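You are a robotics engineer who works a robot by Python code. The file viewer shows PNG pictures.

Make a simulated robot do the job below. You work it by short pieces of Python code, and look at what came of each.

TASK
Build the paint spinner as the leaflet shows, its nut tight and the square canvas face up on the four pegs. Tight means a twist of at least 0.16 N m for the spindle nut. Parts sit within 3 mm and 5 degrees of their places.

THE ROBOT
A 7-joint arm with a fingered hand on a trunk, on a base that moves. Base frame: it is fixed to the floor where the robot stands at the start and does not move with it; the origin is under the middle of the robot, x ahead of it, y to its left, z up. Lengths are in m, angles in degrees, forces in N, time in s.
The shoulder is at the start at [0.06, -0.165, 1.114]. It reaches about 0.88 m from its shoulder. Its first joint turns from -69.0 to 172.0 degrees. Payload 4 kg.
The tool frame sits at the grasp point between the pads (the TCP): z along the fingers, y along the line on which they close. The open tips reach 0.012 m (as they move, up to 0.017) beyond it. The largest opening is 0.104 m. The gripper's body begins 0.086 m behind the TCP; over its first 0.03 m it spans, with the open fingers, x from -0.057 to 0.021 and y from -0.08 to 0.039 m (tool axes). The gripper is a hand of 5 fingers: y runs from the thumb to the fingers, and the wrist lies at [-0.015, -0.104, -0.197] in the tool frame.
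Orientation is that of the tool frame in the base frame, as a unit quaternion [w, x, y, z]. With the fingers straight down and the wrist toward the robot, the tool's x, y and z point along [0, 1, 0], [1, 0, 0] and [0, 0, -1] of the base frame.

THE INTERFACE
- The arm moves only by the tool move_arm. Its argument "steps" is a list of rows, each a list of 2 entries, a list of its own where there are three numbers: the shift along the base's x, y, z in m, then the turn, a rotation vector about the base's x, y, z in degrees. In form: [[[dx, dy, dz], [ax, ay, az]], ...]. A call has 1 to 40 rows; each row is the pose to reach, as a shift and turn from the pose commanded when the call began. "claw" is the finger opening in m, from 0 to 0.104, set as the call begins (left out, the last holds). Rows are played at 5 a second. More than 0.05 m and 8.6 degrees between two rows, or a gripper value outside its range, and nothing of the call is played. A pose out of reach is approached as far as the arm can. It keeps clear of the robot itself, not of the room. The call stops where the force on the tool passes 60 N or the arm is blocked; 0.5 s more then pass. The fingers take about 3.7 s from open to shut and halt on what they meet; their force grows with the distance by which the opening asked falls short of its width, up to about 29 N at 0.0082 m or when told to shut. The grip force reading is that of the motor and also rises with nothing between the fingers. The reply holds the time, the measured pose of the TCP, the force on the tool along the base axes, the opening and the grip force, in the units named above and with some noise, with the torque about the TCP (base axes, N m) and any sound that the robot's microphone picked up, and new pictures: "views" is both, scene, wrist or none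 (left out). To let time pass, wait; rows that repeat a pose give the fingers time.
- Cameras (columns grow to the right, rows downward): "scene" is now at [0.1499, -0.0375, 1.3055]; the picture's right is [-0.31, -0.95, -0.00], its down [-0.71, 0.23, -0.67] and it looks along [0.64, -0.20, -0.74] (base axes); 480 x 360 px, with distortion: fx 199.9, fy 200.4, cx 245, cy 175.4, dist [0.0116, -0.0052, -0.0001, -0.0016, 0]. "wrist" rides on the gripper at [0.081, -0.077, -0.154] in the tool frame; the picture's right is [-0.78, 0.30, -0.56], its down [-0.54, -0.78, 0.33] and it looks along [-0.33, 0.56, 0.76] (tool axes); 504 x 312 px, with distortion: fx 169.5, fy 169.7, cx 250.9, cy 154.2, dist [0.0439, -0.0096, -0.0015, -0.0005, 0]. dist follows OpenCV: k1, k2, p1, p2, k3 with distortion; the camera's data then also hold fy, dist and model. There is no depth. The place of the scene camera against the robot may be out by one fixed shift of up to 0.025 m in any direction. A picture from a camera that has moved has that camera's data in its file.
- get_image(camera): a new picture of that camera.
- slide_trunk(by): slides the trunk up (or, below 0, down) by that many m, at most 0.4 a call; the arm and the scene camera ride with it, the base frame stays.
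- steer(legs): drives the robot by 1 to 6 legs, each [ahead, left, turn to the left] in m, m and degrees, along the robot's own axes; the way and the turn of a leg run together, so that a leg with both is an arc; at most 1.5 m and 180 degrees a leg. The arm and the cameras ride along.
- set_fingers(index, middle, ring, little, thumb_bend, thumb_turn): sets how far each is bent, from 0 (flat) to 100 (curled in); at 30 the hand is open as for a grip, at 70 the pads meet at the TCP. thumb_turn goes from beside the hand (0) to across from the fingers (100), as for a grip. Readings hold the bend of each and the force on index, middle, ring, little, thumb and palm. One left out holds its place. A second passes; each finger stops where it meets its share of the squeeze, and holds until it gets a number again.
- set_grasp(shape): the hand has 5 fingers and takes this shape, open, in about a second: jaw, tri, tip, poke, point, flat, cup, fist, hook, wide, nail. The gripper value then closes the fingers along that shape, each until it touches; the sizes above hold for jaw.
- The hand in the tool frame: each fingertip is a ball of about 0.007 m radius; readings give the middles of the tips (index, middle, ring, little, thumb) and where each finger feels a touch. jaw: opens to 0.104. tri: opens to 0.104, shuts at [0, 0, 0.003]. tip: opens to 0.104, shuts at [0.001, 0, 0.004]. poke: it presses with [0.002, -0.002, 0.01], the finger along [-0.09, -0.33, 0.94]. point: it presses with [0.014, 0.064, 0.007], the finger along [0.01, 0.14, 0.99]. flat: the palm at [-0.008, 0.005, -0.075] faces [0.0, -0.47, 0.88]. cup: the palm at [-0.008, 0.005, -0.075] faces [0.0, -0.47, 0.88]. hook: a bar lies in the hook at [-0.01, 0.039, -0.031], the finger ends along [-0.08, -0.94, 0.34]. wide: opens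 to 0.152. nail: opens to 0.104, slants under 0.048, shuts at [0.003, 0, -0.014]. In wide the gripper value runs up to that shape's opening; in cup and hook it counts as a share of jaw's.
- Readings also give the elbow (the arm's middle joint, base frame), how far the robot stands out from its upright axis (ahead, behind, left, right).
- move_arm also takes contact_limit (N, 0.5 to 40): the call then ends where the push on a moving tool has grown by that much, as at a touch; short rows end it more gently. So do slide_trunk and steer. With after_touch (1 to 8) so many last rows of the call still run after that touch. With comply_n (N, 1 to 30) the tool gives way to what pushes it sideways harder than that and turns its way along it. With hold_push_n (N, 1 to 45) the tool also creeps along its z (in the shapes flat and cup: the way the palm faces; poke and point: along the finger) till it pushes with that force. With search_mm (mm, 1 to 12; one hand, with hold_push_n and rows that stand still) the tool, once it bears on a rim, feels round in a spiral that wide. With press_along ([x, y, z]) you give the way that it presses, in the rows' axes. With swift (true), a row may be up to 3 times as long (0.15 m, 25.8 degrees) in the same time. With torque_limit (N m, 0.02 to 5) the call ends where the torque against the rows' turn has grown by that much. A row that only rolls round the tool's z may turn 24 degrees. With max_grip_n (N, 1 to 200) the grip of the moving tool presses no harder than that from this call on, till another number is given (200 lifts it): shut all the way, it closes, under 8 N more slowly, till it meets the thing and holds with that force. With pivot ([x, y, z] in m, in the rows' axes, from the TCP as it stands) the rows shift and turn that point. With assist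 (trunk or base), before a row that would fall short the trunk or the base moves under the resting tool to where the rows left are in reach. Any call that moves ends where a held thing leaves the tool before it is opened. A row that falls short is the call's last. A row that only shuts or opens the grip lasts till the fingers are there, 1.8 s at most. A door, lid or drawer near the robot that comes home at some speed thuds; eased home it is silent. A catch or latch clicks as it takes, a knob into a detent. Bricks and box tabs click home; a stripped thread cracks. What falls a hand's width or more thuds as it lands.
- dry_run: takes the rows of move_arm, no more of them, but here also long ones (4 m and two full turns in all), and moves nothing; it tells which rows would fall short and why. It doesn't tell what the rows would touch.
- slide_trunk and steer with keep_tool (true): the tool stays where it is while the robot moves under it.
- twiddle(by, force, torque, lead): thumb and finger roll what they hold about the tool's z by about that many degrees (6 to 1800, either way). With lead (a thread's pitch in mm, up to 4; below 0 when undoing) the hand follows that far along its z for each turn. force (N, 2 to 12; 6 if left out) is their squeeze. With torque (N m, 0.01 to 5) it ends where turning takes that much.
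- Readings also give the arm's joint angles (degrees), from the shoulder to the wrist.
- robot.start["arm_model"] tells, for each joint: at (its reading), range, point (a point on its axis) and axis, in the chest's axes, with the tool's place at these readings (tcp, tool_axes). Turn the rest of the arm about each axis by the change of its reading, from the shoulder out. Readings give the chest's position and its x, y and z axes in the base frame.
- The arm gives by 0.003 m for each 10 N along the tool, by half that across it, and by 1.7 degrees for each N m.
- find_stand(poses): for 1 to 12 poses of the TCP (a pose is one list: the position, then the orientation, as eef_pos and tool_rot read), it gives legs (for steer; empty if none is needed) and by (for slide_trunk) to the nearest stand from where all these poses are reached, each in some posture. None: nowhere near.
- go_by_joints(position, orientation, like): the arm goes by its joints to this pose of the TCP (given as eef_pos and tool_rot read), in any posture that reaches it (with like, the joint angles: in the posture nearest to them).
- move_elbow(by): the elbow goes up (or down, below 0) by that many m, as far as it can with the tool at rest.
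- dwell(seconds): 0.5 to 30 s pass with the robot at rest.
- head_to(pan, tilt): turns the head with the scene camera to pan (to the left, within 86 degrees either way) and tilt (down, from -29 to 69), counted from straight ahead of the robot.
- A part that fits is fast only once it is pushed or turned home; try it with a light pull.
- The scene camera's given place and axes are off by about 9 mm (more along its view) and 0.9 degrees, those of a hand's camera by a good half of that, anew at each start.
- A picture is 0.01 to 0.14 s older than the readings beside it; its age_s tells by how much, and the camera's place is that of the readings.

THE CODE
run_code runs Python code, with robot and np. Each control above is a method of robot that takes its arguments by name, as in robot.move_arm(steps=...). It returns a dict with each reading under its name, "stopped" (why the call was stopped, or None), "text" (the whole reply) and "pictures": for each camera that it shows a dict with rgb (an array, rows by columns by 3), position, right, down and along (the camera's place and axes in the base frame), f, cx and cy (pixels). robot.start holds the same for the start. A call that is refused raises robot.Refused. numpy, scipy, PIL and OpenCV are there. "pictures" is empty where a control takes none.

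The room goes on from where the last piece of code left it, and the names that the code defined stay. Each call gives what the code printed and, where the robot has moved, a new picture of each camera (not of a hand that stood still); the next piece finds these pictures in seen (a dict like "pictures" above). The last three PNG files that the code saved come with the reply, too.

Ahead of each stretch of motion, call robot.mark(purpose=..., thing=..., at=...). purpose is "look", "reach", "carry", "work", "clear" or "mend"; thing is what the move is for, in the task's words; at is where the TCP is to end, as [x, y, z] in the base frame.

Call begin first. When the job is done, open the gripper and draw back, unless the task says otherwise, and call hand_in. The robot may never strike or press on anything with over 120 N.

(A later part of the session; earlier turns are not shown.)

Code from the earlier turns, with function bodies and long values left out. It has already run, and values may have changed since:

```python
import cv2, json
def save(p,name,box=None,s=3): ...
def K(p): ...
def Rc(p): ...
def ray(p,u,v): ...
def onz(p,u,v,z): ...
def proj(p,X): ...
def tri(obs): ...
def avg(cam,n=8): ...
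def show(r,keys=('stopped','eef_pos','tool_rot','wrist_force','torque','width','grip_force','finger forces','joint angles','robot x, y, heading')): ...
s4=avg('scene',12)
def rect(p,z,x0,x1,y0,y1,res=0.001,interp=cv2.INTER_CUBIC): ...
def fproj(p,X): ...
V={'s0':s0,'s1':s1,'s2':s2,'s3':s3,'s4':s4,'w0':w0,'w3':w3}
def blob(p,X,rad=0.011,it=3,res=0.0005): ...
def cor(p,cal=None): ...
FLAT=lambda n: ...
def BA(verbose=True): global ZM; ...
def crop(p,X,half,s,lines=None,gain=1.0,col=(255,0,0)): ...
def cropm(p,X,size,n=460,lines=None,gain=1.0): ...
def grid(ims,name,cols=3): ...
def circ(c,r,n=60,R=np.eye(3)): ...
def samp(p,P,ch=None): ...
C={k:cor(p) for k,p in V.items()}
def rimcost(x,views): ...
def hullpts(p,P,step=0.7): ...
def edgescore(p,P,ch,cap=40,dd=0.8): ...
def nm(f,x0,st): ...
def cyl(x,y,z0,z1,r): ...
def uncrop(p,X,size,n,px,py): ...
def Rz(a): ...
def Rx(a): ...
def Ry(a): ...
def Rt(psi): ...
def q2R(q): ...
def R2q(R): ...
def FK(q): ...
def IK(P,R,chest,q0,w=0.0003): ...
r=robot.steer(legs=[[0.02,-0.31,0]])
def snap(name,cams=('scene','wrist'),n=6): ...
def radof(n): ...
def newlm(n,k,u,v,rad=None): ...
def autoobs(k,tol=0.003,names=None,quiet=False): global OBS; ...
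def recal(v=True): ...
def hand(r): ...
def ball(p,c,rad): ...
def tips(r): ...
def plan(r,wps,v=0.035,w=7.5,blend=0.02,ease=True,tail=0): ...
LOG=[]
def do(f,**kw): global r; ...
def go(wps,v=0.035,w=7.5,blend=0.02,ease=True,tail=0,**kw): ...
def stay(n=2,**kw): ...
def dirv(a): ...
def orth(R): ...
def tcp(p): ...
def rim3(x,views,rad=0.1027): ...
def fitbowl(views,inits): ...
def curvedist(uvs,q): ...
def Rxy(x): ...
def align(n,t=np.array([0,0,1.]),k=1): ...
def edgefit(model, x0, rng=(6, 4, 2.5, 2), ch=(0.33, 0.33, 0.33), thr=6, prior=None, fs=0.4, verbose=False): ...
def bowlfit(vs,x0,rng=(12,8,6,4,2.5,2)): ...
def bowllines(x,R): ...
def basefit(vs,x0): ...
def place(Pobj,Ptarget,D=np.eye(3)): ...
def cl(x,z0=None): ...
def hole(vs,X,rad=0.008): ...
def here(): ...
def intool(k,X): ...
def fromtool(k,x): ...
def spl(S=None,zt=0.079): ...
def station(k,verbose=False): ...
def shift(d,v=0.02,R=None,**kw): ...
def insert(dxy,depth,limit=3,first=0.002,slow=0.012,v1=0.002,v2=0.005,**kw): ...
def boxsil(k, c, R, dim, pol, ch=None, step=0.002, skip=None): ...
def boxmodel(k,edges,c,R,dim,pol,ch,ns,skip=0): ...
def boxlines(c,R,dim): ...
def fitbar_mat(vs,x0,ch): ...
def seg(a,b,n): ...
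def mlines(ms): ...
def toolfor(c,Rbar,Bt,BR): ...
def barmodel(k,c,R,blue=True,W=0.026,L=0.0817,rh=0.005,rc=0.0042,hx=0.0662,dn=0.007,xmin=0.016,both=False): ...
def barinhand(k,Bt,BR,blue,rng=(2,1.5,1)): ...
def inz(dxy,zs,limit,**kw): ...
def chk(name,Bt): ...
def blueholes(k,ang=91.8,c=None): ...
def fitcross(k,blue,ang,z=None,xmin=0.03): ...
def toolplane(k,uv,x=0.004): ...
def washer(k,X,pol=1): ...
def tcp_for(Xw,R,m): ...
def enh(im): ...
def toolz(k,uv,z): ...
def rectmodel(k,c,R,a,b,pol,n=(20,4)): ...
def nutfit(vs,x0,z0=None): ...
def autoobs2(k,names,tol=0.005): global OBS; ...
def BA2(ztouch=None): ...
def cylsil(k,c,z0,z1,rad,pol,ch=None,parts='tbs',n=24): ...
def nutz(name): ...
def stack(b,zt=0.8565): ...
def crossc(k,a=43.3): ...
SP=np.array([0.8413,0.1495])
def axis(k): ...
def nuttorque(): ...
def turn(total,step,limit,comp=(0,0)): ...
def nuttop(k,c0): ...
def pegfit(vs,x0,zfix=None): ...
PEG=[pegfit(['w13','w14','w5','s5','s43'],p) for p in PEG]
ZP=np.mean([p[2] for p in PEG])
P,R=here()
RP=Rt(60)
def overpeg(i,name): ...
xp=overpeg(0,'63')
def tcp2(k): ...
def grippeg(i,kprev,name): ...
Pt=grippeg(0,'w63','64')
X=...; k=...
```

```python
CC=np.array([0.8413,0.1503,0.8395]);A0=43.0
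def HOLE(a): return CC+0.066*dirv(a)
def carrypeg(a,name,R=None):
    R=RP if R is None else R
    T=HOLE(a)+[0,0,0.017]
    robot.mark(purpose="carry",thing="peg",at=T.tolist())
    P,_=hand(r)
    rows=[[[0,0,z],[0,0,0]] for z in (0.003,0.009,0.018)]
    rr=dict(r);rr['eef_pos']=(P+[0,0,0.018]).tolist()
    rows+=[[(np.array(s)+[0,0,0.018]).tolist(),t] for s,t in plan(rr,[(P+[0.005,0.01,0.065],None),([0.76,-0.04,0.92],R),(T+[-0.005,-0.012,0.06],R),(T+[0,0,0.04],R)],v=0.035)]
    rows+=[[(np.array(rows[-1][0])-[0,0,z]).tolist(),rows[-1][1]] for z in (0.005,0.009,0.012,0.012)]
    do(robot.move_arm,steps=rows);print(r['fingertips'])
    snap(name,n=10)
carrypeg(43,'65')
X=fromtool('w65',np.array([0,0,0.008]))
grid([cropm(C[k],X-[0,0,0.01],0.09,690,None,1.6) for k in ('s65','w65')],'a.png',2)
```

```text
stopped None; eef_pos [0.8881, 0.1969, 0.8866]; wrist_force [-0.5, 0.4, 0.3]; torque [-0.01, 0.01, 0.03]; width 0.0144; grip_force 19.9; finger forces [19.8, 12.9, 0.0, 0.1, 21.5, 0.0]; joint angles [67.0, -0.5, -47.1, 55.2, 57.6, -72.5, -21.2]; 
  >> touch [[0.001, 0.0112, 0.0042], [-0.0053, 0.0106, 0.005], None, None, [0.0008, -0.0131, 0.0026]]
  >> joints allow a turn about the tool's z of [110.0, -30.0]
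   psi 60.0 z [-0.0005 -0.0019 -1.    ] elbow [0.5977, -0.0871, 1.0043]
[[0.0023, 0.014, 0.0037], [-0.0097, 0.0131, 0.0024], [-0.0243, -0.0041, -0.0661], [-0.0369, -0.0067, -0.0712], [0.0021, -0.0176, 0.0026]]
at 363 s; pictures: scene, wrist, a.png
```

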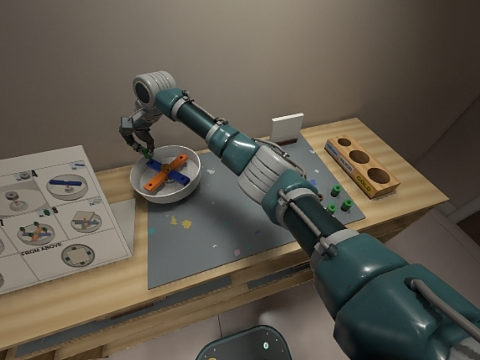

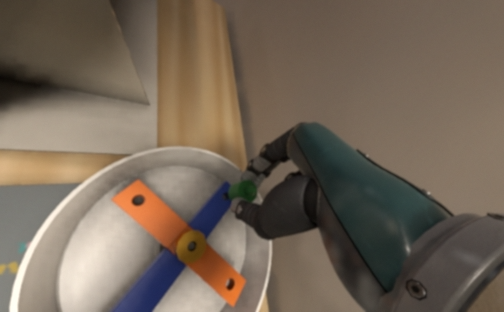

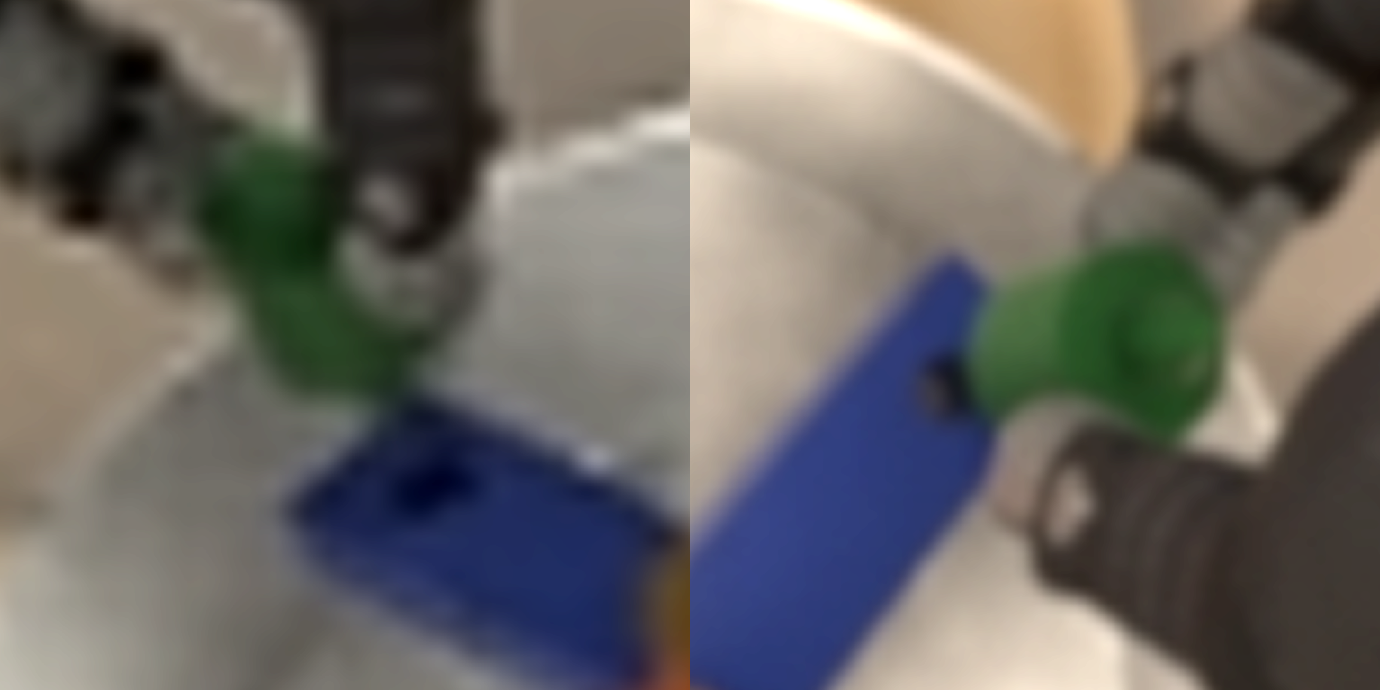

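```python
GCH=(-0.6,1,-0.4)
def pegmodel(k,c,n,L=0.024,rad=0.012,top=True):
    # c: centre of top face, n: up axis
    v=c-C[k]['position'];u=v-n*(v@n);u/=np.linalg.norm(u);w=np.cross(n,u);out=[]
    arc=lambda t,cc:cc+rad*(np.cos(t)[:,None]*u+np.sin(t)[:,None]*w)
    b=c-n*L
    out.append((k,arc(np.linspace(-1.5,1.5,30),c),c[None],1,GCH))
    out.append((k,arc(np.pi+np.linspace(-1.5,1.5,30),b),b[None],1,GCH))
    if top: out.append((k,arc(np.pi+np.linspace(-1.1,1.1,20),c),c[None],0,(.33,.33,.33)))
    for s in(1,-1): out.append((k,seg(c+s*rad*w,b+s*rad*w,12),seg(c,b,12),1,GCH))
    return out
up=np.array([0,0,1.])
for i in (2,3):
    print(edgefit(lambda x:sum([pegmodel(k,x[:3],up,x[3],x[4]) for k in('s5','w5','w7','w13','w14','w63')],[]),np.r_[PEG[i][:3],0.024,0.012],(3,2,1.5),thr=2,verbose=True))
def nrm(x): return np.array([x[0]*30,x[1]*30,1])/np.linalg.norm([x[0]*30,x[1]*30,1])
def peginhand(name,Pt,L=0.024,useS=True,n0=(0,0)):
    k='w'+name;c=fromtool(k,Pt);ks='s'+name
    off=station(ks)-station(k)+[0.0012,0,0] if useS else 0
    x=edgefit(lambda x:pegmodel(k,x[:3],nrm(x[3:]),L,x[5])+(pegmodel(ks,x[:3]+off,nrm(x[3:]),L,x[5],False) if useS else []),np.r_[c,n0,0.012],(4,3,2,1.5),thr=2,verbose=True,prior=lambda x:np.ones(8)*(x[2]-c[2])/0.002)
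    n=nrm(x[3:]);print('top',x[:3],'tool',intool(k,x[:3]),'tilt deg',np.degrees(n[:2]),'r',x[5]);return x[:3],n
c,n=peginhand('65',Pt,useS=False)
c,n=peginhand('65',Pt)
print(station('w65'),[blob(C['w65'],HOLE(a),0.009,5,0.00025)[3] for a in (133,313)])
grid([cropm(C[k],c-[0,0,0.015],0.07,690,mlines(pegmodel(k,c,n)),1.6) for k in ('s65','w65')],'a.png',2)
```

```text
n 518 inl 325 med 0.38
[ 0.5906 -0.2968  0.8085  0.0206  0.012 ]
n 516 inl 305 med 0.48
[ 0.5923 -0.3524  0.8078  0.0199  0.0123]
n 98 inl 82 med 0.21
top [0.8896 0.1935 0.8909] tool [-0.003  -0.0015 -0.0043] tilt deg [-1.5977 -2.0161] r 0.011566465994368566
n 179 inl 131 med 0.28
top [0.8894 0.1934 0.8911] tool [-0.0029 -0.0016 -0.0045] tilt deg [-1.7606 -1.9877] r 0.011499354171005808
[0.8404 0.1482 0.8514] [array([0.7956, 0.1972, 0.8395]), array([0.8872, 0.0998, 0.8395])]
at 363 s; pictures: a.png
```

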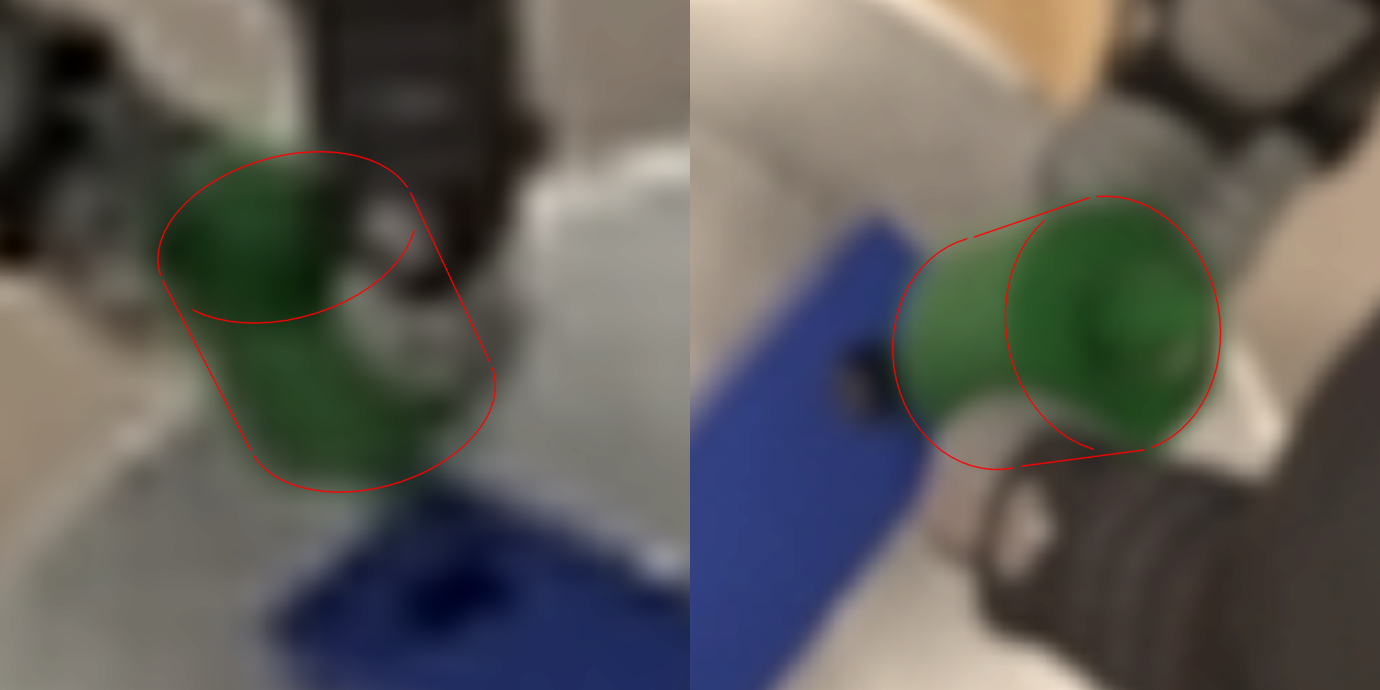

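```python
for k in ('w63','w64'):
    x=edgefit(lambda x:pegmodel(k,np.r_[x[:2],ZP],up,x[2],x[3]),np.r_[PEG[0][:2],0.022,0.012],(3,2,1.5),thr=2,verbose=True);print(k,x)
a=cropm(C[k],np.r_[x[:2],ZP-0.01],0.06,460,mlines(pegmodel(k,np.r_[x[:2],ZP],up,x[2],x[3])),2.5)
def crossmodel(k,c,ang,holes=(0,1,2,3)):
    out=[]
    for j in range(4):
        m=barmodel(k,c,Rz(ang+90*j),j%2==0,W=0.0265,L=0.0817,rh=0.005,rc=0,hx=0.066,xmin=0.025)
        cp=C[k]['position'];R=Rz(ang+90*j)
        # keep only far (true top) edges
        for mm,nn in zip(m[:3],(R[:,1],-R[:,1],R[:,0])):
            if (cp-mm[1].mean(0))@nn<0: out.append(mm)
        if j in holes: out.append(m[3])
    return out
def crossfit(k):
    b=station(k);z=b[2]-0.0118
    x=edgefit(lambda x:crossmodel(k,np.r_[x[:2],z],x[2]*1000),[b[0]+0.001,b[1]+0.0005,A0/1000],(3,2,1.5),thr=4,verbose=True)
    print('cross',x[:2],x[2]*1000,'vs bowl',x[:2]-b[:2],'z',z);return np.r_[x[:2],z],x[2]*1000
cc,aa=crossfit('w65');print(cc+0.066*dirv(aa))
for k in('w62','w61','w56','w58'): crossfit(k)
grid([a,cropm(C['s5'],PEG[2][:3]-[0,0,0.015],0.06,460,[circ(PEG[2][:3]-[0,0,z],0.012) for z in (0,0.022,0.035)],2.5),cropm(C['w7'],PEG[0][:3]-[0,0,0.015],0.08,460,[circ(PEG[0][:3]-[0,0,z],0.012) for z in (0,0.022,0.035)],2.5)],'a.png',3)
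grid([cropm(C['w65'],cc,0.2,900,mlines(crossmodel('w65',cc,aa)),1.3)],'b.png',1)
```

```text
n 102 inl 92 med 0.18
w63 [ 0.6449 -0.295   0.0207  0.0115]
n 87 inl 64 med 0.36
w64 [ 0.6479 -0.2935  0.0224  0.0116]
n 193 inl 136 med 0.25
cross [0.8405 0.1494] 42.9628969260577 vs bowl [0.0001 0.0012] z 0.8396042691369319
[0.8888 0.1944 0.8396]
n 218 inl 152 med 0.26
cross [0.8417 0.15  ] 43.11011890101558 vs bowl [0.0003 0.0012] z 0.8405055783724852
Traceback (most recent call last):
  File "code93", line 20, in <module>
    for k in('w62','w61','w56','w58'): crossfit(k)
                                       ~~~~~~~~^^^
  File "code93", line 17, in crossfit
    x=edgefit(lambda x:crossmodel(k,np.r_[x[:2],z],x[2]*1000),[b[0]+0.001,b[1]+0.0005,A0/1000],(3,2,1.5),thr=4,verbose=True)
  File "code23", line 19, in edgefit
    s=least_squares(f,x,loss='cauchy',f_scale=max(fs,rg/6),x_scale=0.001);x=s.x
  File "code23", line 17, in f
    e=[((fproj(C[m[0]],m[1])-t)*n).sum(1)[ok] for m,(t,n,ok) in zip(model(xx),T)]
         ~~~~~~~~~~~~~~~~~~~^~
ValueError: operands could not be broadcast together with shapes (24,2) (12,2)
at 363 s; pictures: none, as the robot has not moved
```

```python
LP=0.0215
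def crossmodel(k,c,ang,holes=(0,1,2,3)):
    out=[];cp=C[k]['position']
    for j in range(4):
        m=barmodel(k,c,Rz(ang+90*j),j%2==0,W=0.0265,L=0.0817,rh=0.005,rc=0,hx=0.066,xmin=0.025)
        R=Rz(A0+90*j)
        for mm,nn,pt in zip(m[:3],(R[:,1],-R[:,1],R[:,0]),([0.05,0.013,0],[0.05,-0.013,0],[0.08,0,0])):
            if (cp-CC-R@pt)@nn<0: out.append(mm)
        if j in holes: out.append(m[3])
    return out
def pegoff(name,a,Pt,n0=(0,0)):
    k='w'+name
    c,n=peginhand(name,Pt,LP,False,n0);cc,aa=crossfit(k);h=cc+0.066*dirv(aa+a-A0)
    bot=c-n*LP;tip=c-n*(LP+0.010);print('hole',h,'bottom-hole',bot-h,'tip-hole',tip-h)
    grid([cropm(C[kk],c-[0,0,0.015],0.08,690,(mlines(pegmodel(kk,c,n,LP))+[circ(h,0.005)]) if kk[0]=='w' else None,1.6) for kk in ('s'+name,k)],'a.png',2)
    return c,n,h
c,n,h=pegoff('65',43,Pt)
```

```text
n 97 inl 81 med 0.16
top [0.8895 0.1934 0.8909] tool [-0.003  -0.0016 -0.0043] tilt deg [ 1.3521 -0.8433] r 0.011797464636971858
n 193 inl 136 med 0.25
cross [0.8405 0.1494] 42.9628969260577 vs bowl [0.0001 0.0012] z 0.8396042691369319
hole [0.8888 0.1944 0.8396] bottom-hole [ 0.0002 -0.0006  0.0298] tip-hole [-0.0001 -0.0005  0.0198]
at 363 s; pictures: a.png
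```

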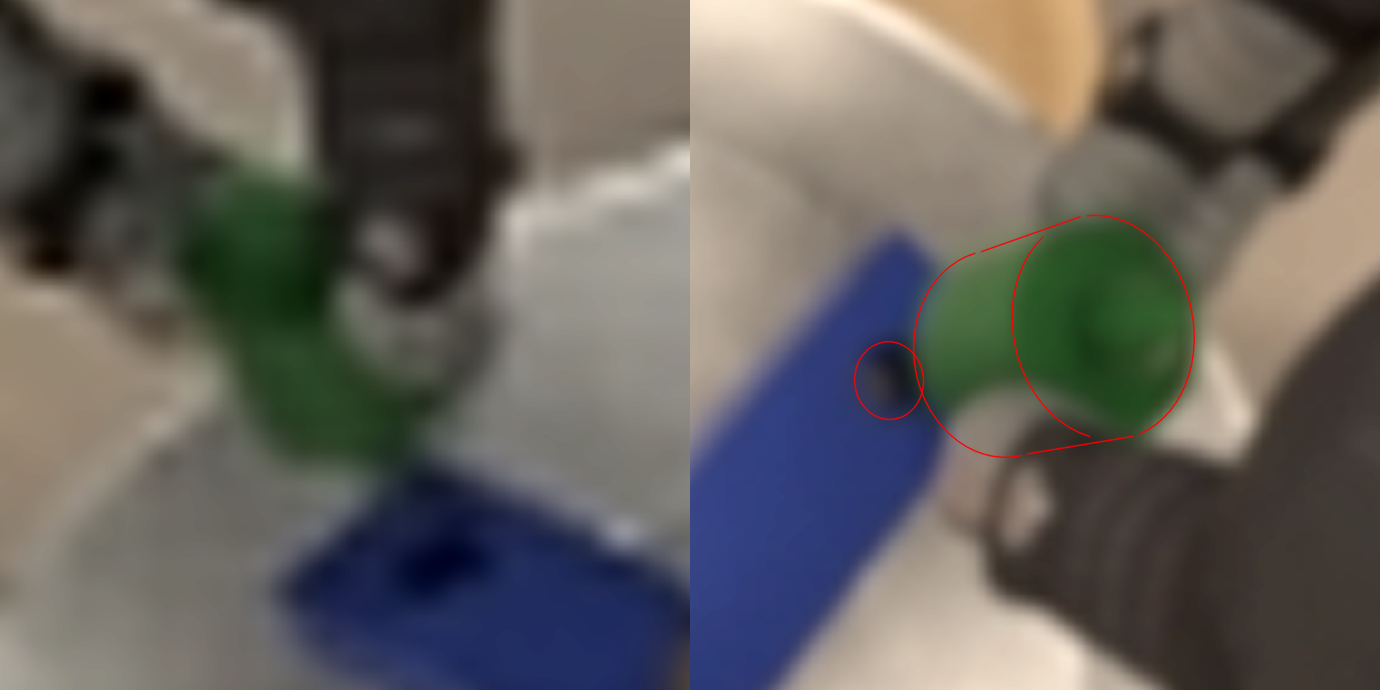

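```python
Pt=intool('w65',c)
inz([0.0005,0.0006],np.r_[0.004,0.009,0.013,np.arange(0.015,0.0331,0.002)],4)
snap('66');c,n,h=pegoff('66',43,Pt)
```

```text
stopped None; eef_pos [0.8893, 0.1949, 0.8553]; wrist_force [-0.4, -0.1, 0.7]; torque [-0.04, 0.0, -0.01]; width 0.0143; grip_force 13.3; finger forces [8.6, 7.0, 0.0, 0.0, 13.6, 0.0]; joint angles [64.6, -0.8, -47.5, 53.4, 56.9, -69.6, -23.2]; 
  >> touch [[0.0044, 0.0101, 0.0049], [-0.0067, 0.0116, 0.0042], None, None, [0.0007, -0.0123, 0.0035]]
  >> joints allow a turn about the tool's z of [110.0, -30.0]
   psi 60.0 z [-0.0005 -0.0019 -1.    ] elbow [0.5921, -0.0814, 0.9922]
n 98 inl 79 med 0.14
top [0.8912 0.1938 0.8598] tool [-0.0033 -0.0006 -0.0044] tilt deg [ 2.4157 -3.3544] r 0.01186450686039664
n 152 inl 106 med 0.34
cross [0.8404 0.1493] 42.760144608165355 vs bowl [0.0004 0.0009] z 0.8394890087106095
hole [0.8889 0.1941 0.8395] bottom-hole [ 0.0014  0.0009 -0.0012] tip-hole [ 0.001   0.0015 -0.0112]
at 366 s; pictures: scene, wrist, a.png
```

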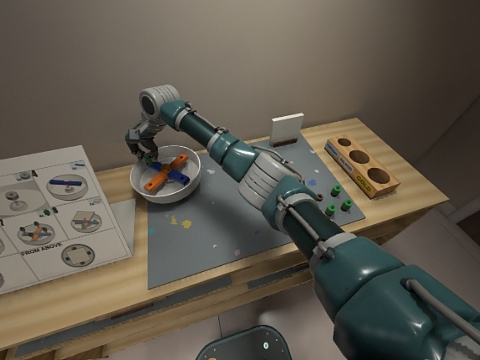

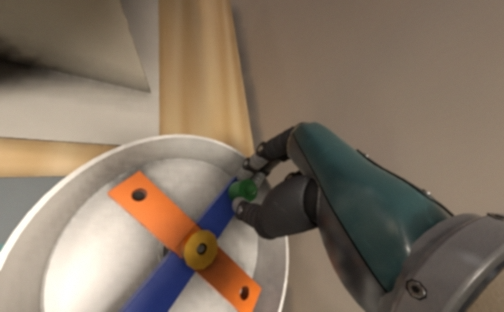

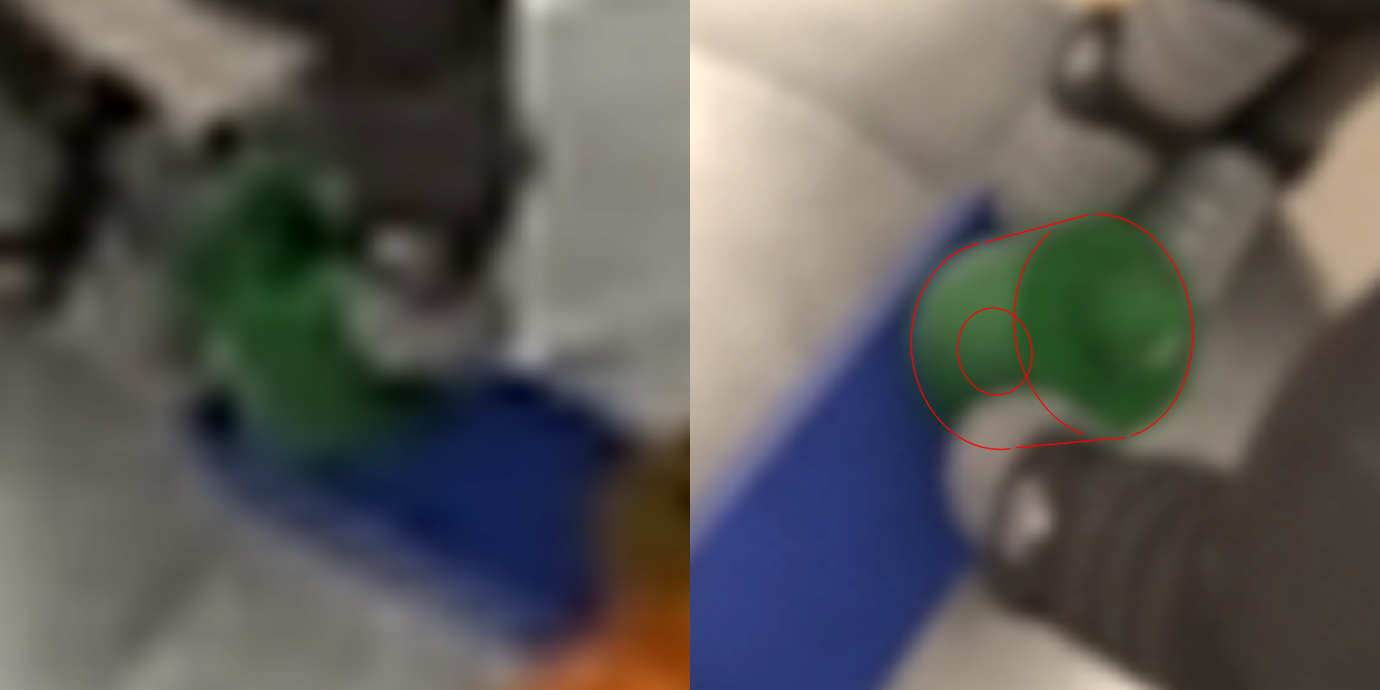

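```python
robot.mark(purpose="work",thing="peg",at=r['eef_pos'])
stay(7,hold_push_n=10);print(r['fingertips'])
snap('67');c,n,h=pegoff('67',43,Pt)
```

```text
stopped None; eef_pos [0.8887, 0.1968, 0.8516]; wrist_force [-0.8, -0.1, 9.7]; torque [-0.1, 0.04, 0.01]; width 0.0142; grip_force 19.7; finger forces [11.4, 9.8, 0.0, 0.0, 20.8, 0.0]; joint angles [64.5, -1.1, -47.5, 52.5, 56.9, -69.0, -23.8]; 
  >> mean force [0.05, -0.06, 7.31]
  >> touch [[0.0048, 0.0104, 0.0051], [-0.0067, 0.0112, 0.0044], None, None, [0.0001, -0.0113, 0.0035]]
  >> joints allow a turn about the tool's z of [110.0, -30.0]
   psi 60.1 z [ 0.0014 -0.0024 -1.    ] elbow [0.5893, -0.0799, 0.9882]
[[0.0078, 0.014, 0.0052], [-0.009, 0.015, 0.0035], [-0.0243, -0.0041, -0.0661], [-0.0369, -0.0067, -0.0712], [0.0002, -0.0161, 0.0018]]
n 96 inl 74 med 0.27
top [0.8937 0.1946 0.8565] tool [-0.004   0.0006 -0.0044] tilt deg [4.3782 1.9821] r 0.011856163309171152
n 150 inl 95 med 0.39
cross [0.8415 0.1487] 42.513961547919365 vs bowl [0.0003 0.001 ] z 0.8397183914451313
hole [0.8901 0.1933 0.8397] bottom-hole [ 0.002   0.0005 -0.0046] tip-hole [ 0.0012  0.0002 -0.0146]
at 368 s; pictures: scene, wrist, a.png
```

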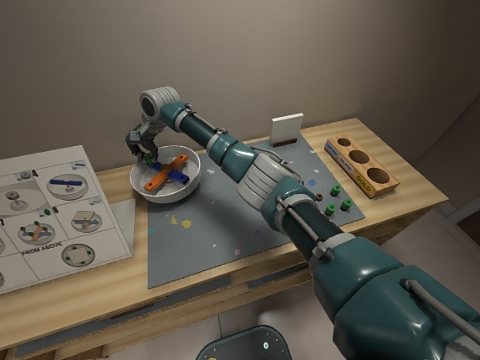

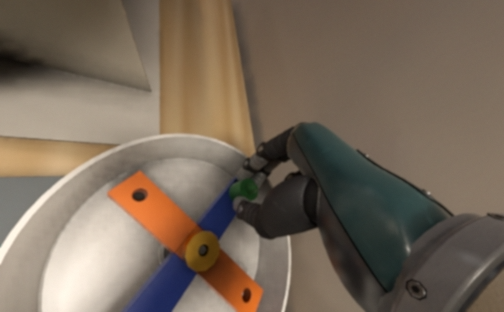

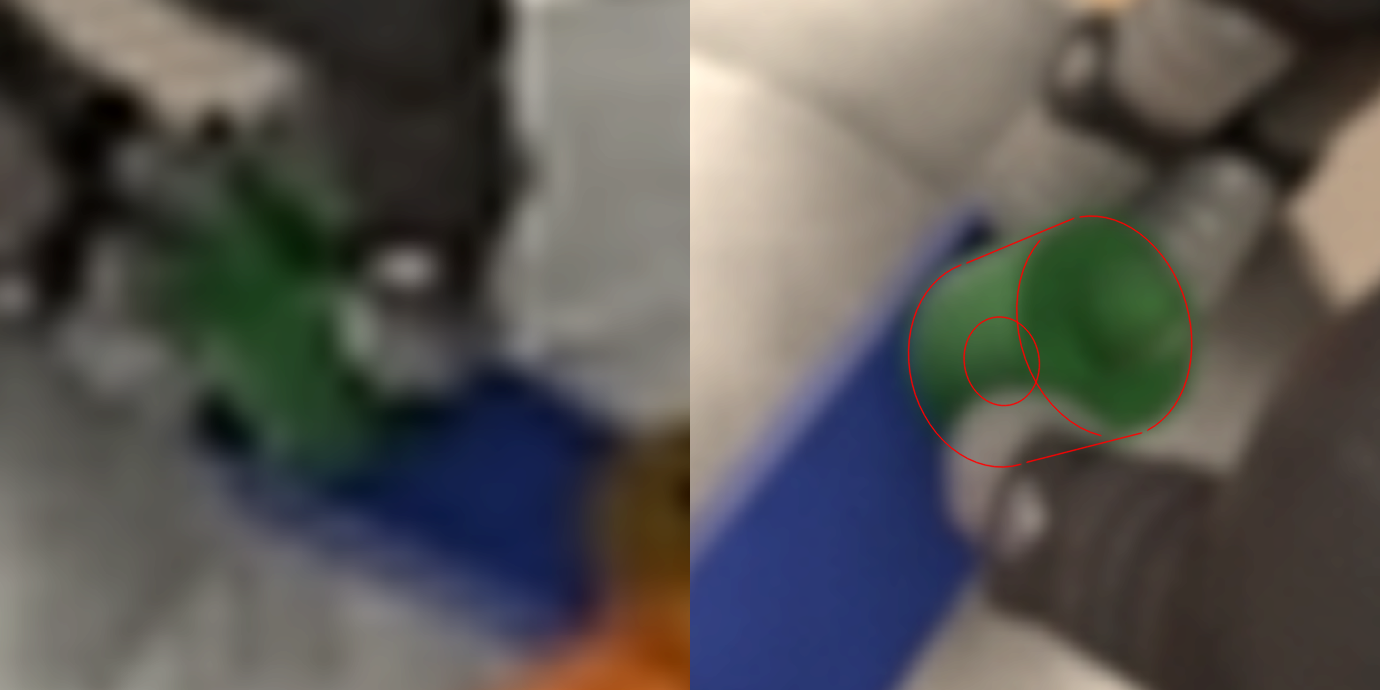

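```python
do(robot.move_arm,steps=[[[0,0,z],[0,0,0]] for z in (0.002,0.004,0.006,0.0075,0.008,0.008,0.008,0.008)])
snap('68');c,n,h=pegoff('68',43,Pt)
```

```text
stopped None; eef_pos [0.8879, 0.1954, 0.853]; wrist_force [0.8, -0.4, 1.8]; torque [-0.02, -0.03, -0.03]; width 0.0141; grip_force 19.9; finger forces [8.8, 9.2, 0.0, 0.1, 18.4, 0.0]; joint angles [64.4, -0.7, -47.5, 53.7, 56.7, -69.6, -23.1]; 
  >> mean force [0.66, 0.33, 1.56]
  >> touch [[0.0063, 0.0092, 0.0043], [-0.0067, 0.0112, 0.0041], None, None, [0.0, -0.0115, 0.0026]]
  >> joints allow a turn about the tool's z of [110.0, -30.0]
   psi 60.1 z [-0.0024 -0.0014 -1.    ] elbow [0.5914, -0.0832, 0.9918]
n 99 inl 78 med 0.25
top [0.8914 0.1951 0.8579] tool [-0.0036  0.0004 -0.0044] tilt deg [ 2.4601 -0.6733] r 0.011830514274587036
n 152 inl 92 med 0.46
cross [0.8407 0.1498] 42.31107631637911 vs bowl [0.0005 0.0004] z 0.8388084171765652
hole [0.8895 0.1943 0.8388] bottom-hole [ 0.0009  0.0011 -0.0024] tip-hole [ 0.0005  0.0012 -0.0124]
at 370 s; pictures: scene, wrist, a.png
```

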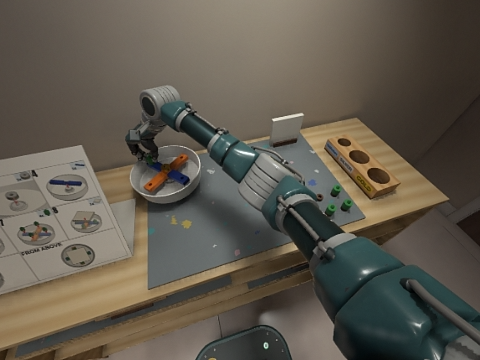

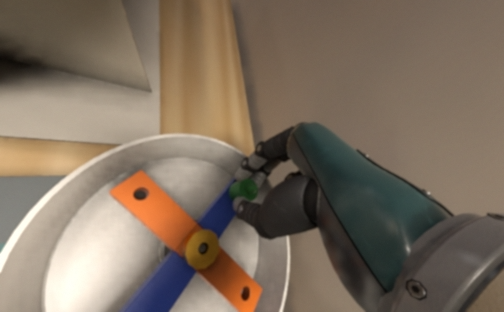

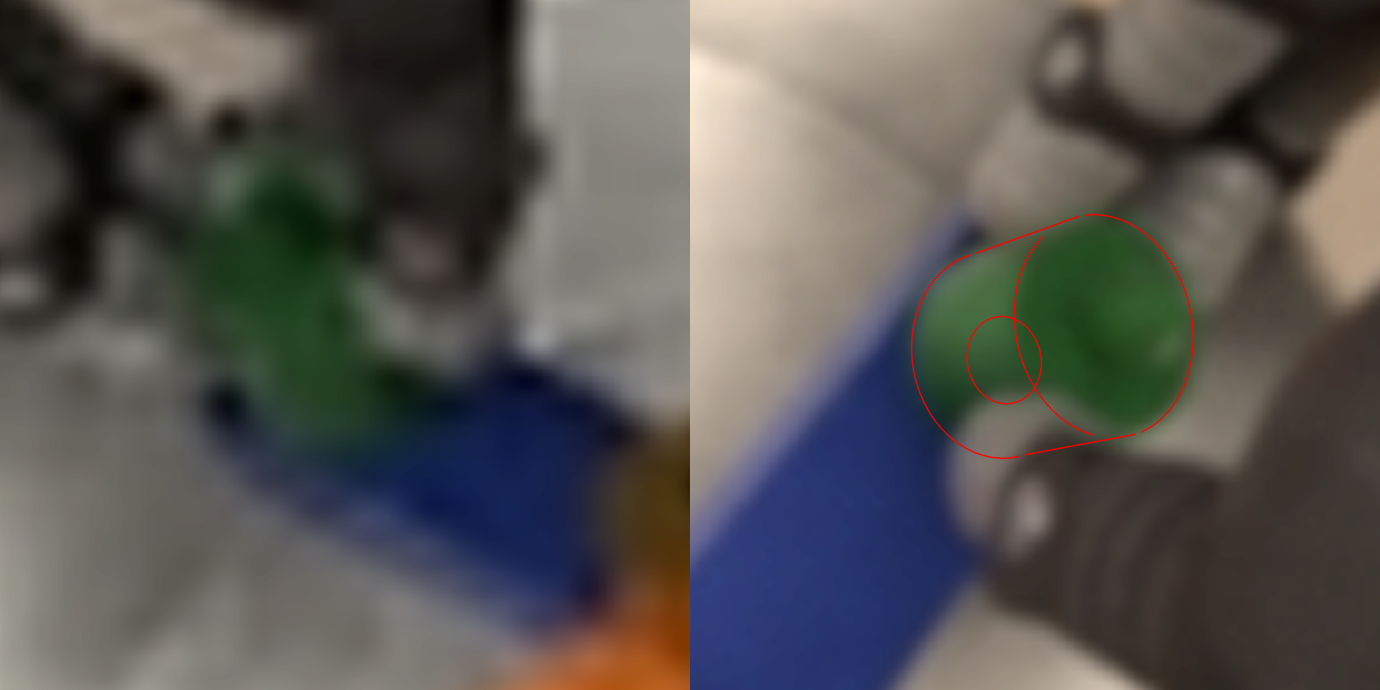

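```python
do(robot.move_arm,steps=[[[0,0,z],[0,0,0]] for z in (0.002,0.004,0.004,0.004,0.004)])
snap('69');c,n,h=pegoff('69',43,Pt)
```

```text
stopped None; eef_pos [0.8894, 0.1951, 0.8577]; wrist_force [-0.4, -0.7, -0.2]; torque [0.01, 0.0, 0.01]; width 0.014; grip_force 19.8; finger forces [8.8, 8.9, 0.0, 0.0, 18.5, 0.0]; joint angles [64.7, -0.7, -47.4, 54.0, 56.7, -70.0, -22.8]; 
  >> mean force [0.01, -0.03, 0.14]
  >> touch [[0.0073, 0.009, 0.0039], [-0.0075, 0.0113, 0.0034], None, None, [-0.0008, -0.0111, 0.0027]]
  >> joints allow a turn about the tool's z of [110.0, -30.0]
   psi 60.1 z [-0.0024 -0.0014 -1.    ] elbow [0.5904, -0.0827, 0.9928]
n 99 inl 85 med 0.21
top [0.8916 0.193  0.8615] tool [-0.0036 -0.0001 -0.0044] tilt deg [ 1.7873 -1.2512] r 0.011922062354713341
n 156 inl 112 med 0.29
cross [0.8405 0.1485] 42.002823086528885 vs bowl [-0.0002  0.0008] z 0.8381632352945387
hole [0.8895 0.1927 0.8382] bottom-hole [0.0014 0.0008 0.0019] tip-hole [ 0.0011  0.001  -0.0081]
at 371 s; pictures: scene, wrist, a.png
```

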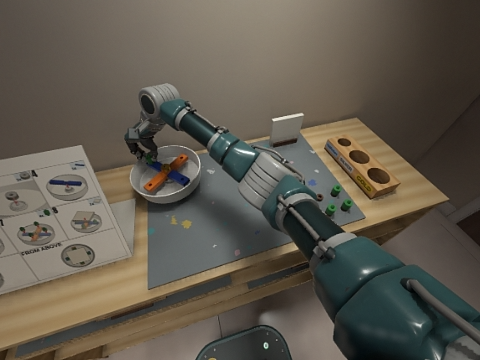

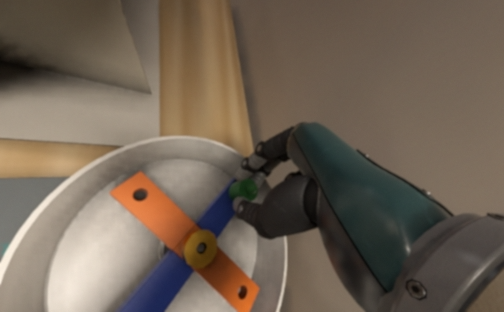

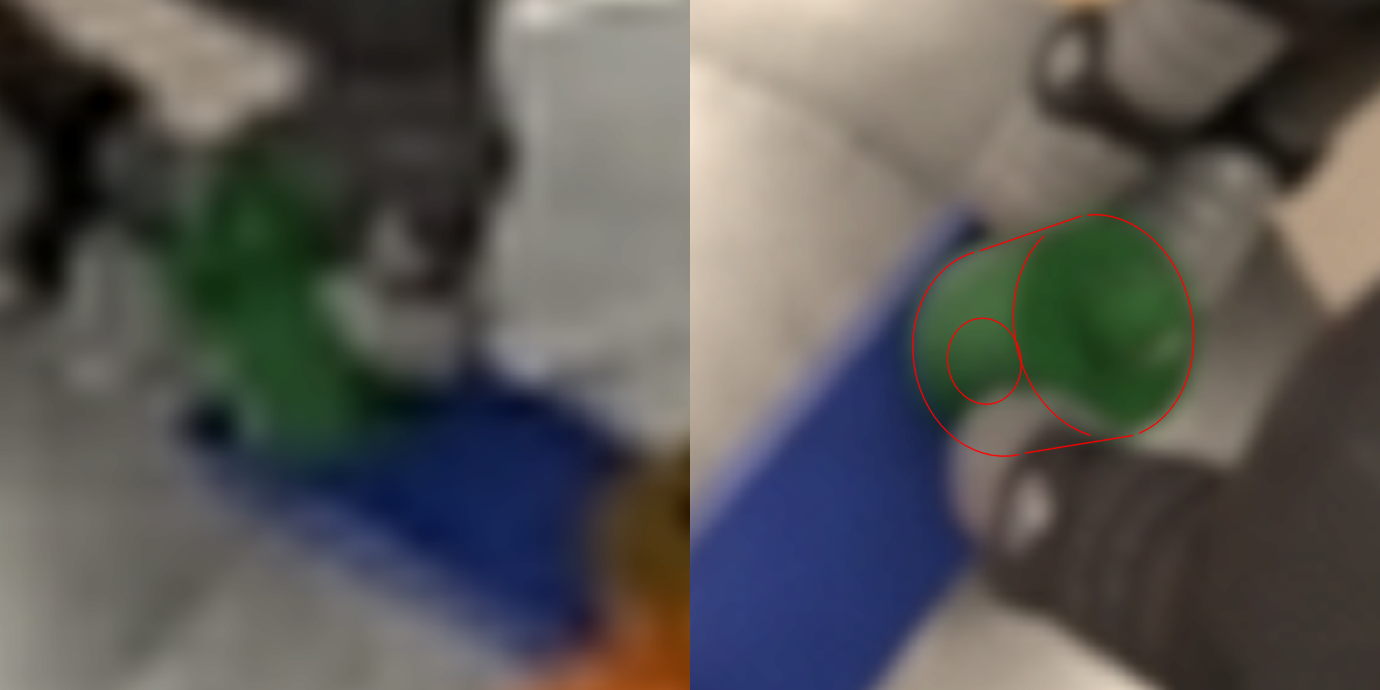

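```python
def nutcirc(k,c0,z,rad=0.0141):
    x=edgefit(lambda x:[(k,circ([x[0],x[1],z],rad,72),np.array([[x[0],x[1],z]]),0),(k,circ([x[0],x[1],z],0.0036,24),np.array([[x[0],x[1],z]]),-1)],c0,(2.5,2,1.5),thr=2.5)
    return np.r_[x,z]
ims=[]
for k,a0,cc0,z0 in (('w48',91,[0.836,0.141,0.8395],0.0107),('w49',91,[0.836,0.141,0.8395],0.009),('w51',43,[0.8413,0.1503,0.8395],0.007),('w60',43,[0.8413,0.1503,0.8395],0.007),('w62',43,[0.8413,0.1503,0.8395],0.007),('w58',43,[0.8413,0.1503,0.8395],0.007)):
    A0=a0;CC=np.array(cc0);SPs=SP.copy();SP=CC[:2]
    cc,aa=crossfit(k);b=station(k);SP=SPs
    X=nutcirc(k,cc[:2],b[2]+z0);o=C[k]['position'];d=(X-o)/(X-o)[2];e=cc[:2]-X[:2];t=e@d[:2]/(d[:2]@d[:2])
    print(k,'nut top over bar',round(X[2]+t-cc[2],4),'side',e-t*d[:2])
    ims.append(cropm(C[k],X,0.06,460,[circ(X,0.0141),circ(cc,0.001)],1.6))
A0=43.0;CC=np.array([0.8413,0.1503,0.8395])
obs=[]
for k in('w20','w21','w43','w44','s5','w14'):
    X=nutcirc(k,[0.8985,-0.191],0.788);obs.append((C[k],*fproj(C[k],X)[0]));print(k,X)
print(tri(obs))
grid(ims,'a.png',3)
```

```text
n 197 inl 129 med 0.39
cross [0.8354 0.1398] 91.30502588436022 vs bowl [-0.0007 -0.0013] z 0.839777457225798
w48 nut top over bar 0.0239 side [-0.0002  0.0004]
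n 192 inl 119 med 0.37
cross [0.8351 0.1392] 91.28791135428807 vs bowl [-0.0004 -0.0012] z 0.8381017373321507
w49 nut top over bar 0.0227 side [ 0.0001 -0.0002]
n 275 inl 199 med 0.37
cross [0.8416 0.15  ] 43.06446928908895 vs bowl [0.0011 0.0007] z 0.8385982752750696
w51 nut top over bar 0.0177 side [ 0.0001 -0.0001]
n 174 inl 121 med 0.27
cross [0.8432 0.1499] 43.30288190363296 vs bowl [0.001 0.001] z 0.8392026003252552
w60 nut top over bar 0.0179 side [-0.0002  0.0004]
n 218 inl 153 med 0.26
cross [0.8417 0.15  ] 43.10885747509104 vs bowl [0.0003 0.0012] z 0.8404889884840032
w62 nut top over bar 0.0181 side [-0.      0.0002]
n 203 inl 131 med 0.36
cross [0.8396 0.1501] 43.060069067256066 vs bowl [0.0007 0.0007] z 0.839345641565948
w58 nut top over bar 0.0184 side [0.0004 0.0006]
w20 [ 0.8992 -0.191   0.788 ]
w21 [ 0.9007 -0.1907  0.788 ]
w43 [ 0.8974 -0.1906  0.788 ]
w44 [ 0.8978 -0.1918  0.788 ]
s5 [ 0.8997 -0.1909  0.788 ]
w14 [ 0.9012 -0.1886  0.788 ]
(array([ 0.8982, -0.191 ,  0.7889]), [array([-0.1, -0.4]), array([-0.8, -0.7]), array([ 0.6, -0.8]), array([-0.2, -0.6]), array([ 0.1, -0. ]), array([-0.2,  0.4])])
at 371 s; pictures: a.png
```

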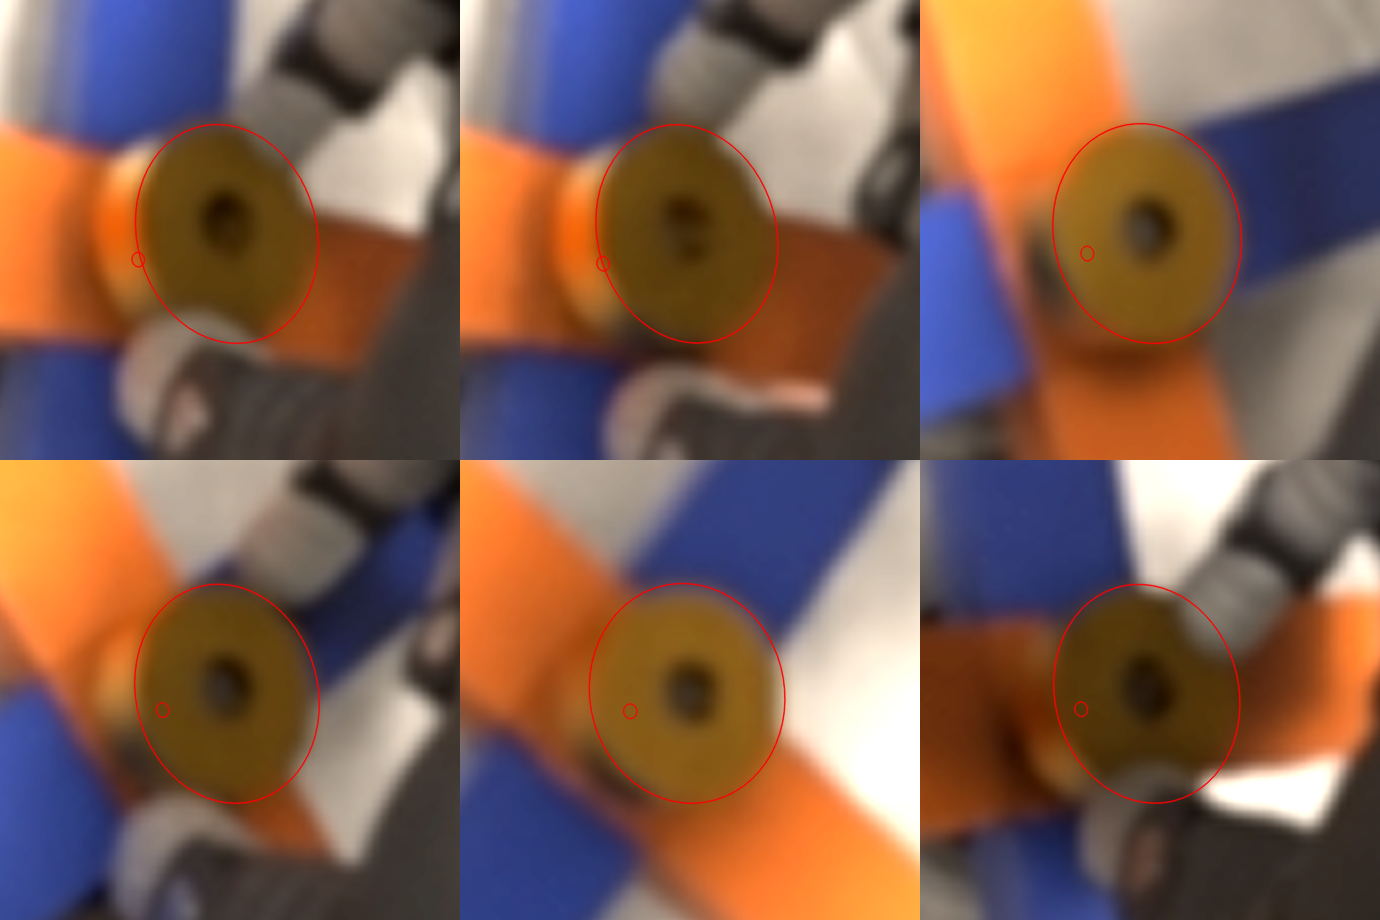

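```python
do(robot.move_arm,steps=[[[0,0,z],[0,0,0]] for z in (0.0015,0.003,0.003,0.003,0.003)],contact_limit=3)
snap('70');c,n,h=pegoff('70',43,Pt)
for k in('s65','s66','s67','s68','s69','s70'): print(k,[(blob(C[k],HOLE(a),0.009,5,0.00025)[3]-HOLE(a))[:2] for a in (133,223,313)])
```

```text
stopped None; eef_pos [0.8895, 0.1947, 0.8604]; wrist_force [-0.3, 0.7, -0.3]; torque [0.01, 0.01, -0.02]; width 0.0147; grip_force 13.9; finger forces [7.5, 5.6, 0.1, 0.0, 13.5, 0.0]; joint angles [65.0, -0.8, -47.2, 53.8, 56.8, -70.3, -22.8]; 
  >> mean force [-0.07, -0.68, -0.2]
  >> touch [[0.0061, 0.0096, 0.0035], [-0.0069, 0.0114, 0.004], None, None, [0.0008, -0.0112, 0.0026]]
  >> joints allow a turn about the tool's z of [110.0, -30.0]
   psi 60.1 z [-0.0024 -0.0014 -1.    ] elbow [0.5921, -0.0798, 0.9934]
n 99 inl 82 med 0.22
top [0.8924 0.1949 0.8657] tool [-0.0035 -0.0001 -0.0044] tilt deg [ 2.4079 -1.4613] r 0.011960159945453658
n 165 inl 119 med 0.27
cross [0.8408 0.1504] 42.15706665940865 vs bowl [-0.0001  0.0011] z 0.8388232967303221
hole [0.8897 0.1947 0.8388] bottom-hole [0.0018 0.0008 0.0054] tip-hole [ 0.0013  0.001  -0.0046]
s65 [array([0.0003, 0.0002]), array([0.0001, 0.0003]), array([-0.0003,  0.0008])]
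s66 [array([0.0011, 0.0004]), array([0.0032, 0.0014]), array([0.0004, 0.0003])]
s67 [array([0.0013, 0.0004]), array([0.0056, 0.0016]), array([0.0007, 0.0002])]
s68 [array([0.0016, 0.0005]), array([0.0036, 0.0015]), array([ 0.0001, -0.0003])]
s69 [array([0.0004, 0.0006]), array([-0.0009,  0.0012]), array([-0.0018, -0.0003])]
s70 [array([0.0008, 0.0006]), array([-0.0006,  0.0013]), array([-0.0015,  0.0003])]
at 372 s; pictures: scene, wrist, a.png
```

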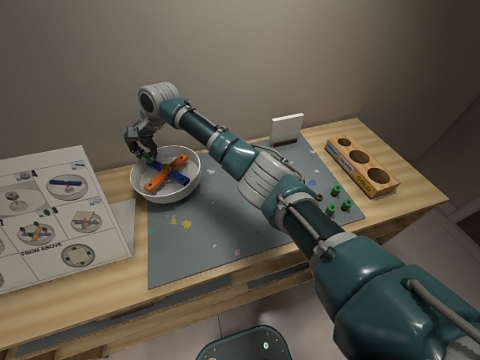

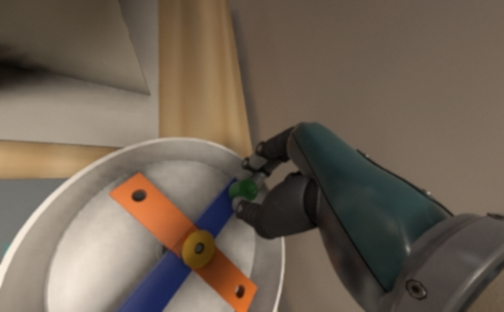

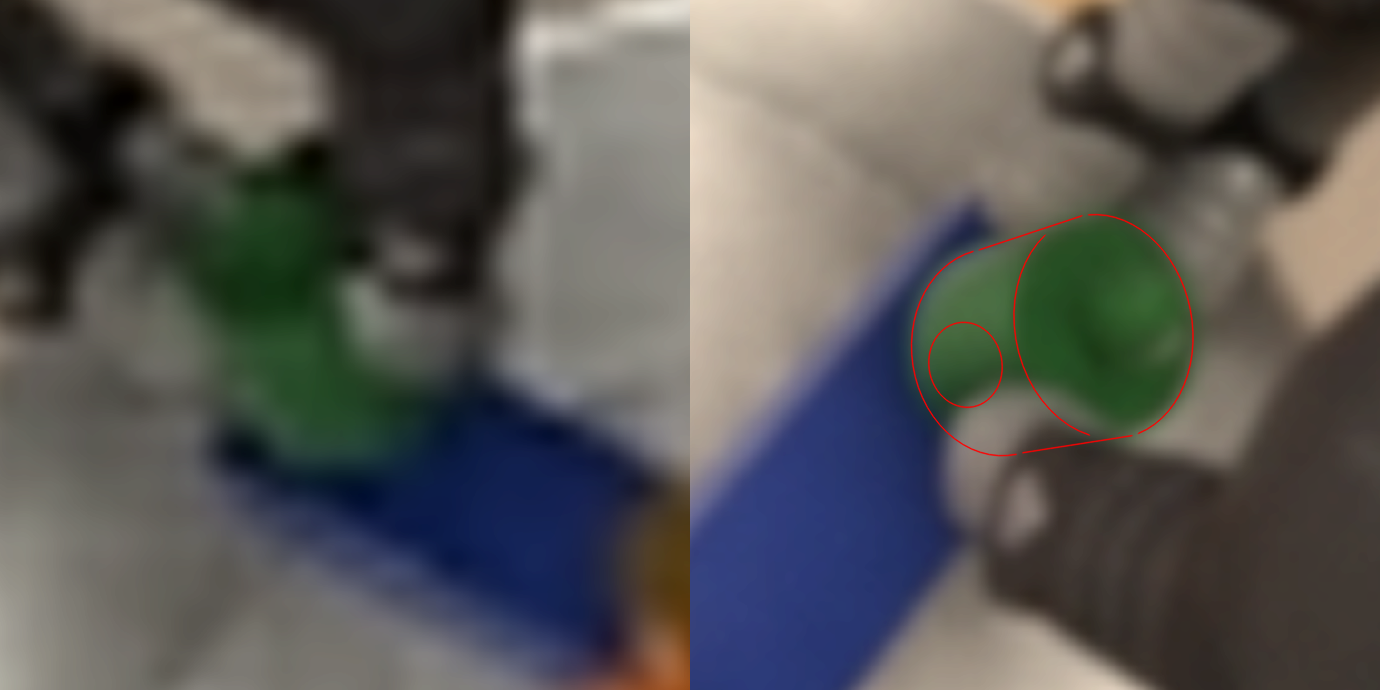

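```python
def strip(k,c,z0,z1,half=0.018,res=0.0001):
    v=np.r_[c[:2],0]-np.r_[C[k]['position'][:2],0];v/=np.linalg.norm(v);w=np.array([v[1],-v[0],0])
    zz=np.arange(z1,z0,-res);ss=np.arange(-half,half,res);Zz,Ss=np.meshgrid(zz,ss,indexing='ij')
    dep=np.sqrt(np.clip(0.012**2-Ss**2,0,None))
    P=np.r_[c[:2],0]+Ss[...,None]*w-dep[...,None]*v+Zz[...,None]*up
    uv=fproj(C[k],P.reshape(-1,3)).reshape(Zz.shape+(2,)).astype(np.float32)
    im=cv2.remap(C[k]['rgb'],uv[...,0],uv[...,1],cv2.INTER_CUBIC);im=(255*(im/255.)**0.6).astype(np.uint8)
    for d in (0,0.020,0.025,0.035): im[int((z1-(ZP-d))/res),:40]=(255,0,0)
    return im
grid([strip(k,PEG[i],0.765,0.825) for k,i in (('s5',2),('s4',2),('w7',0),('w5',0))],'a.png',4)
print(s4 is V['s4'])
save(V['s4'],'b.png',(0,200,60,280),14)
```

```text
True
at 372 s; pictures: a.png, b.png
```

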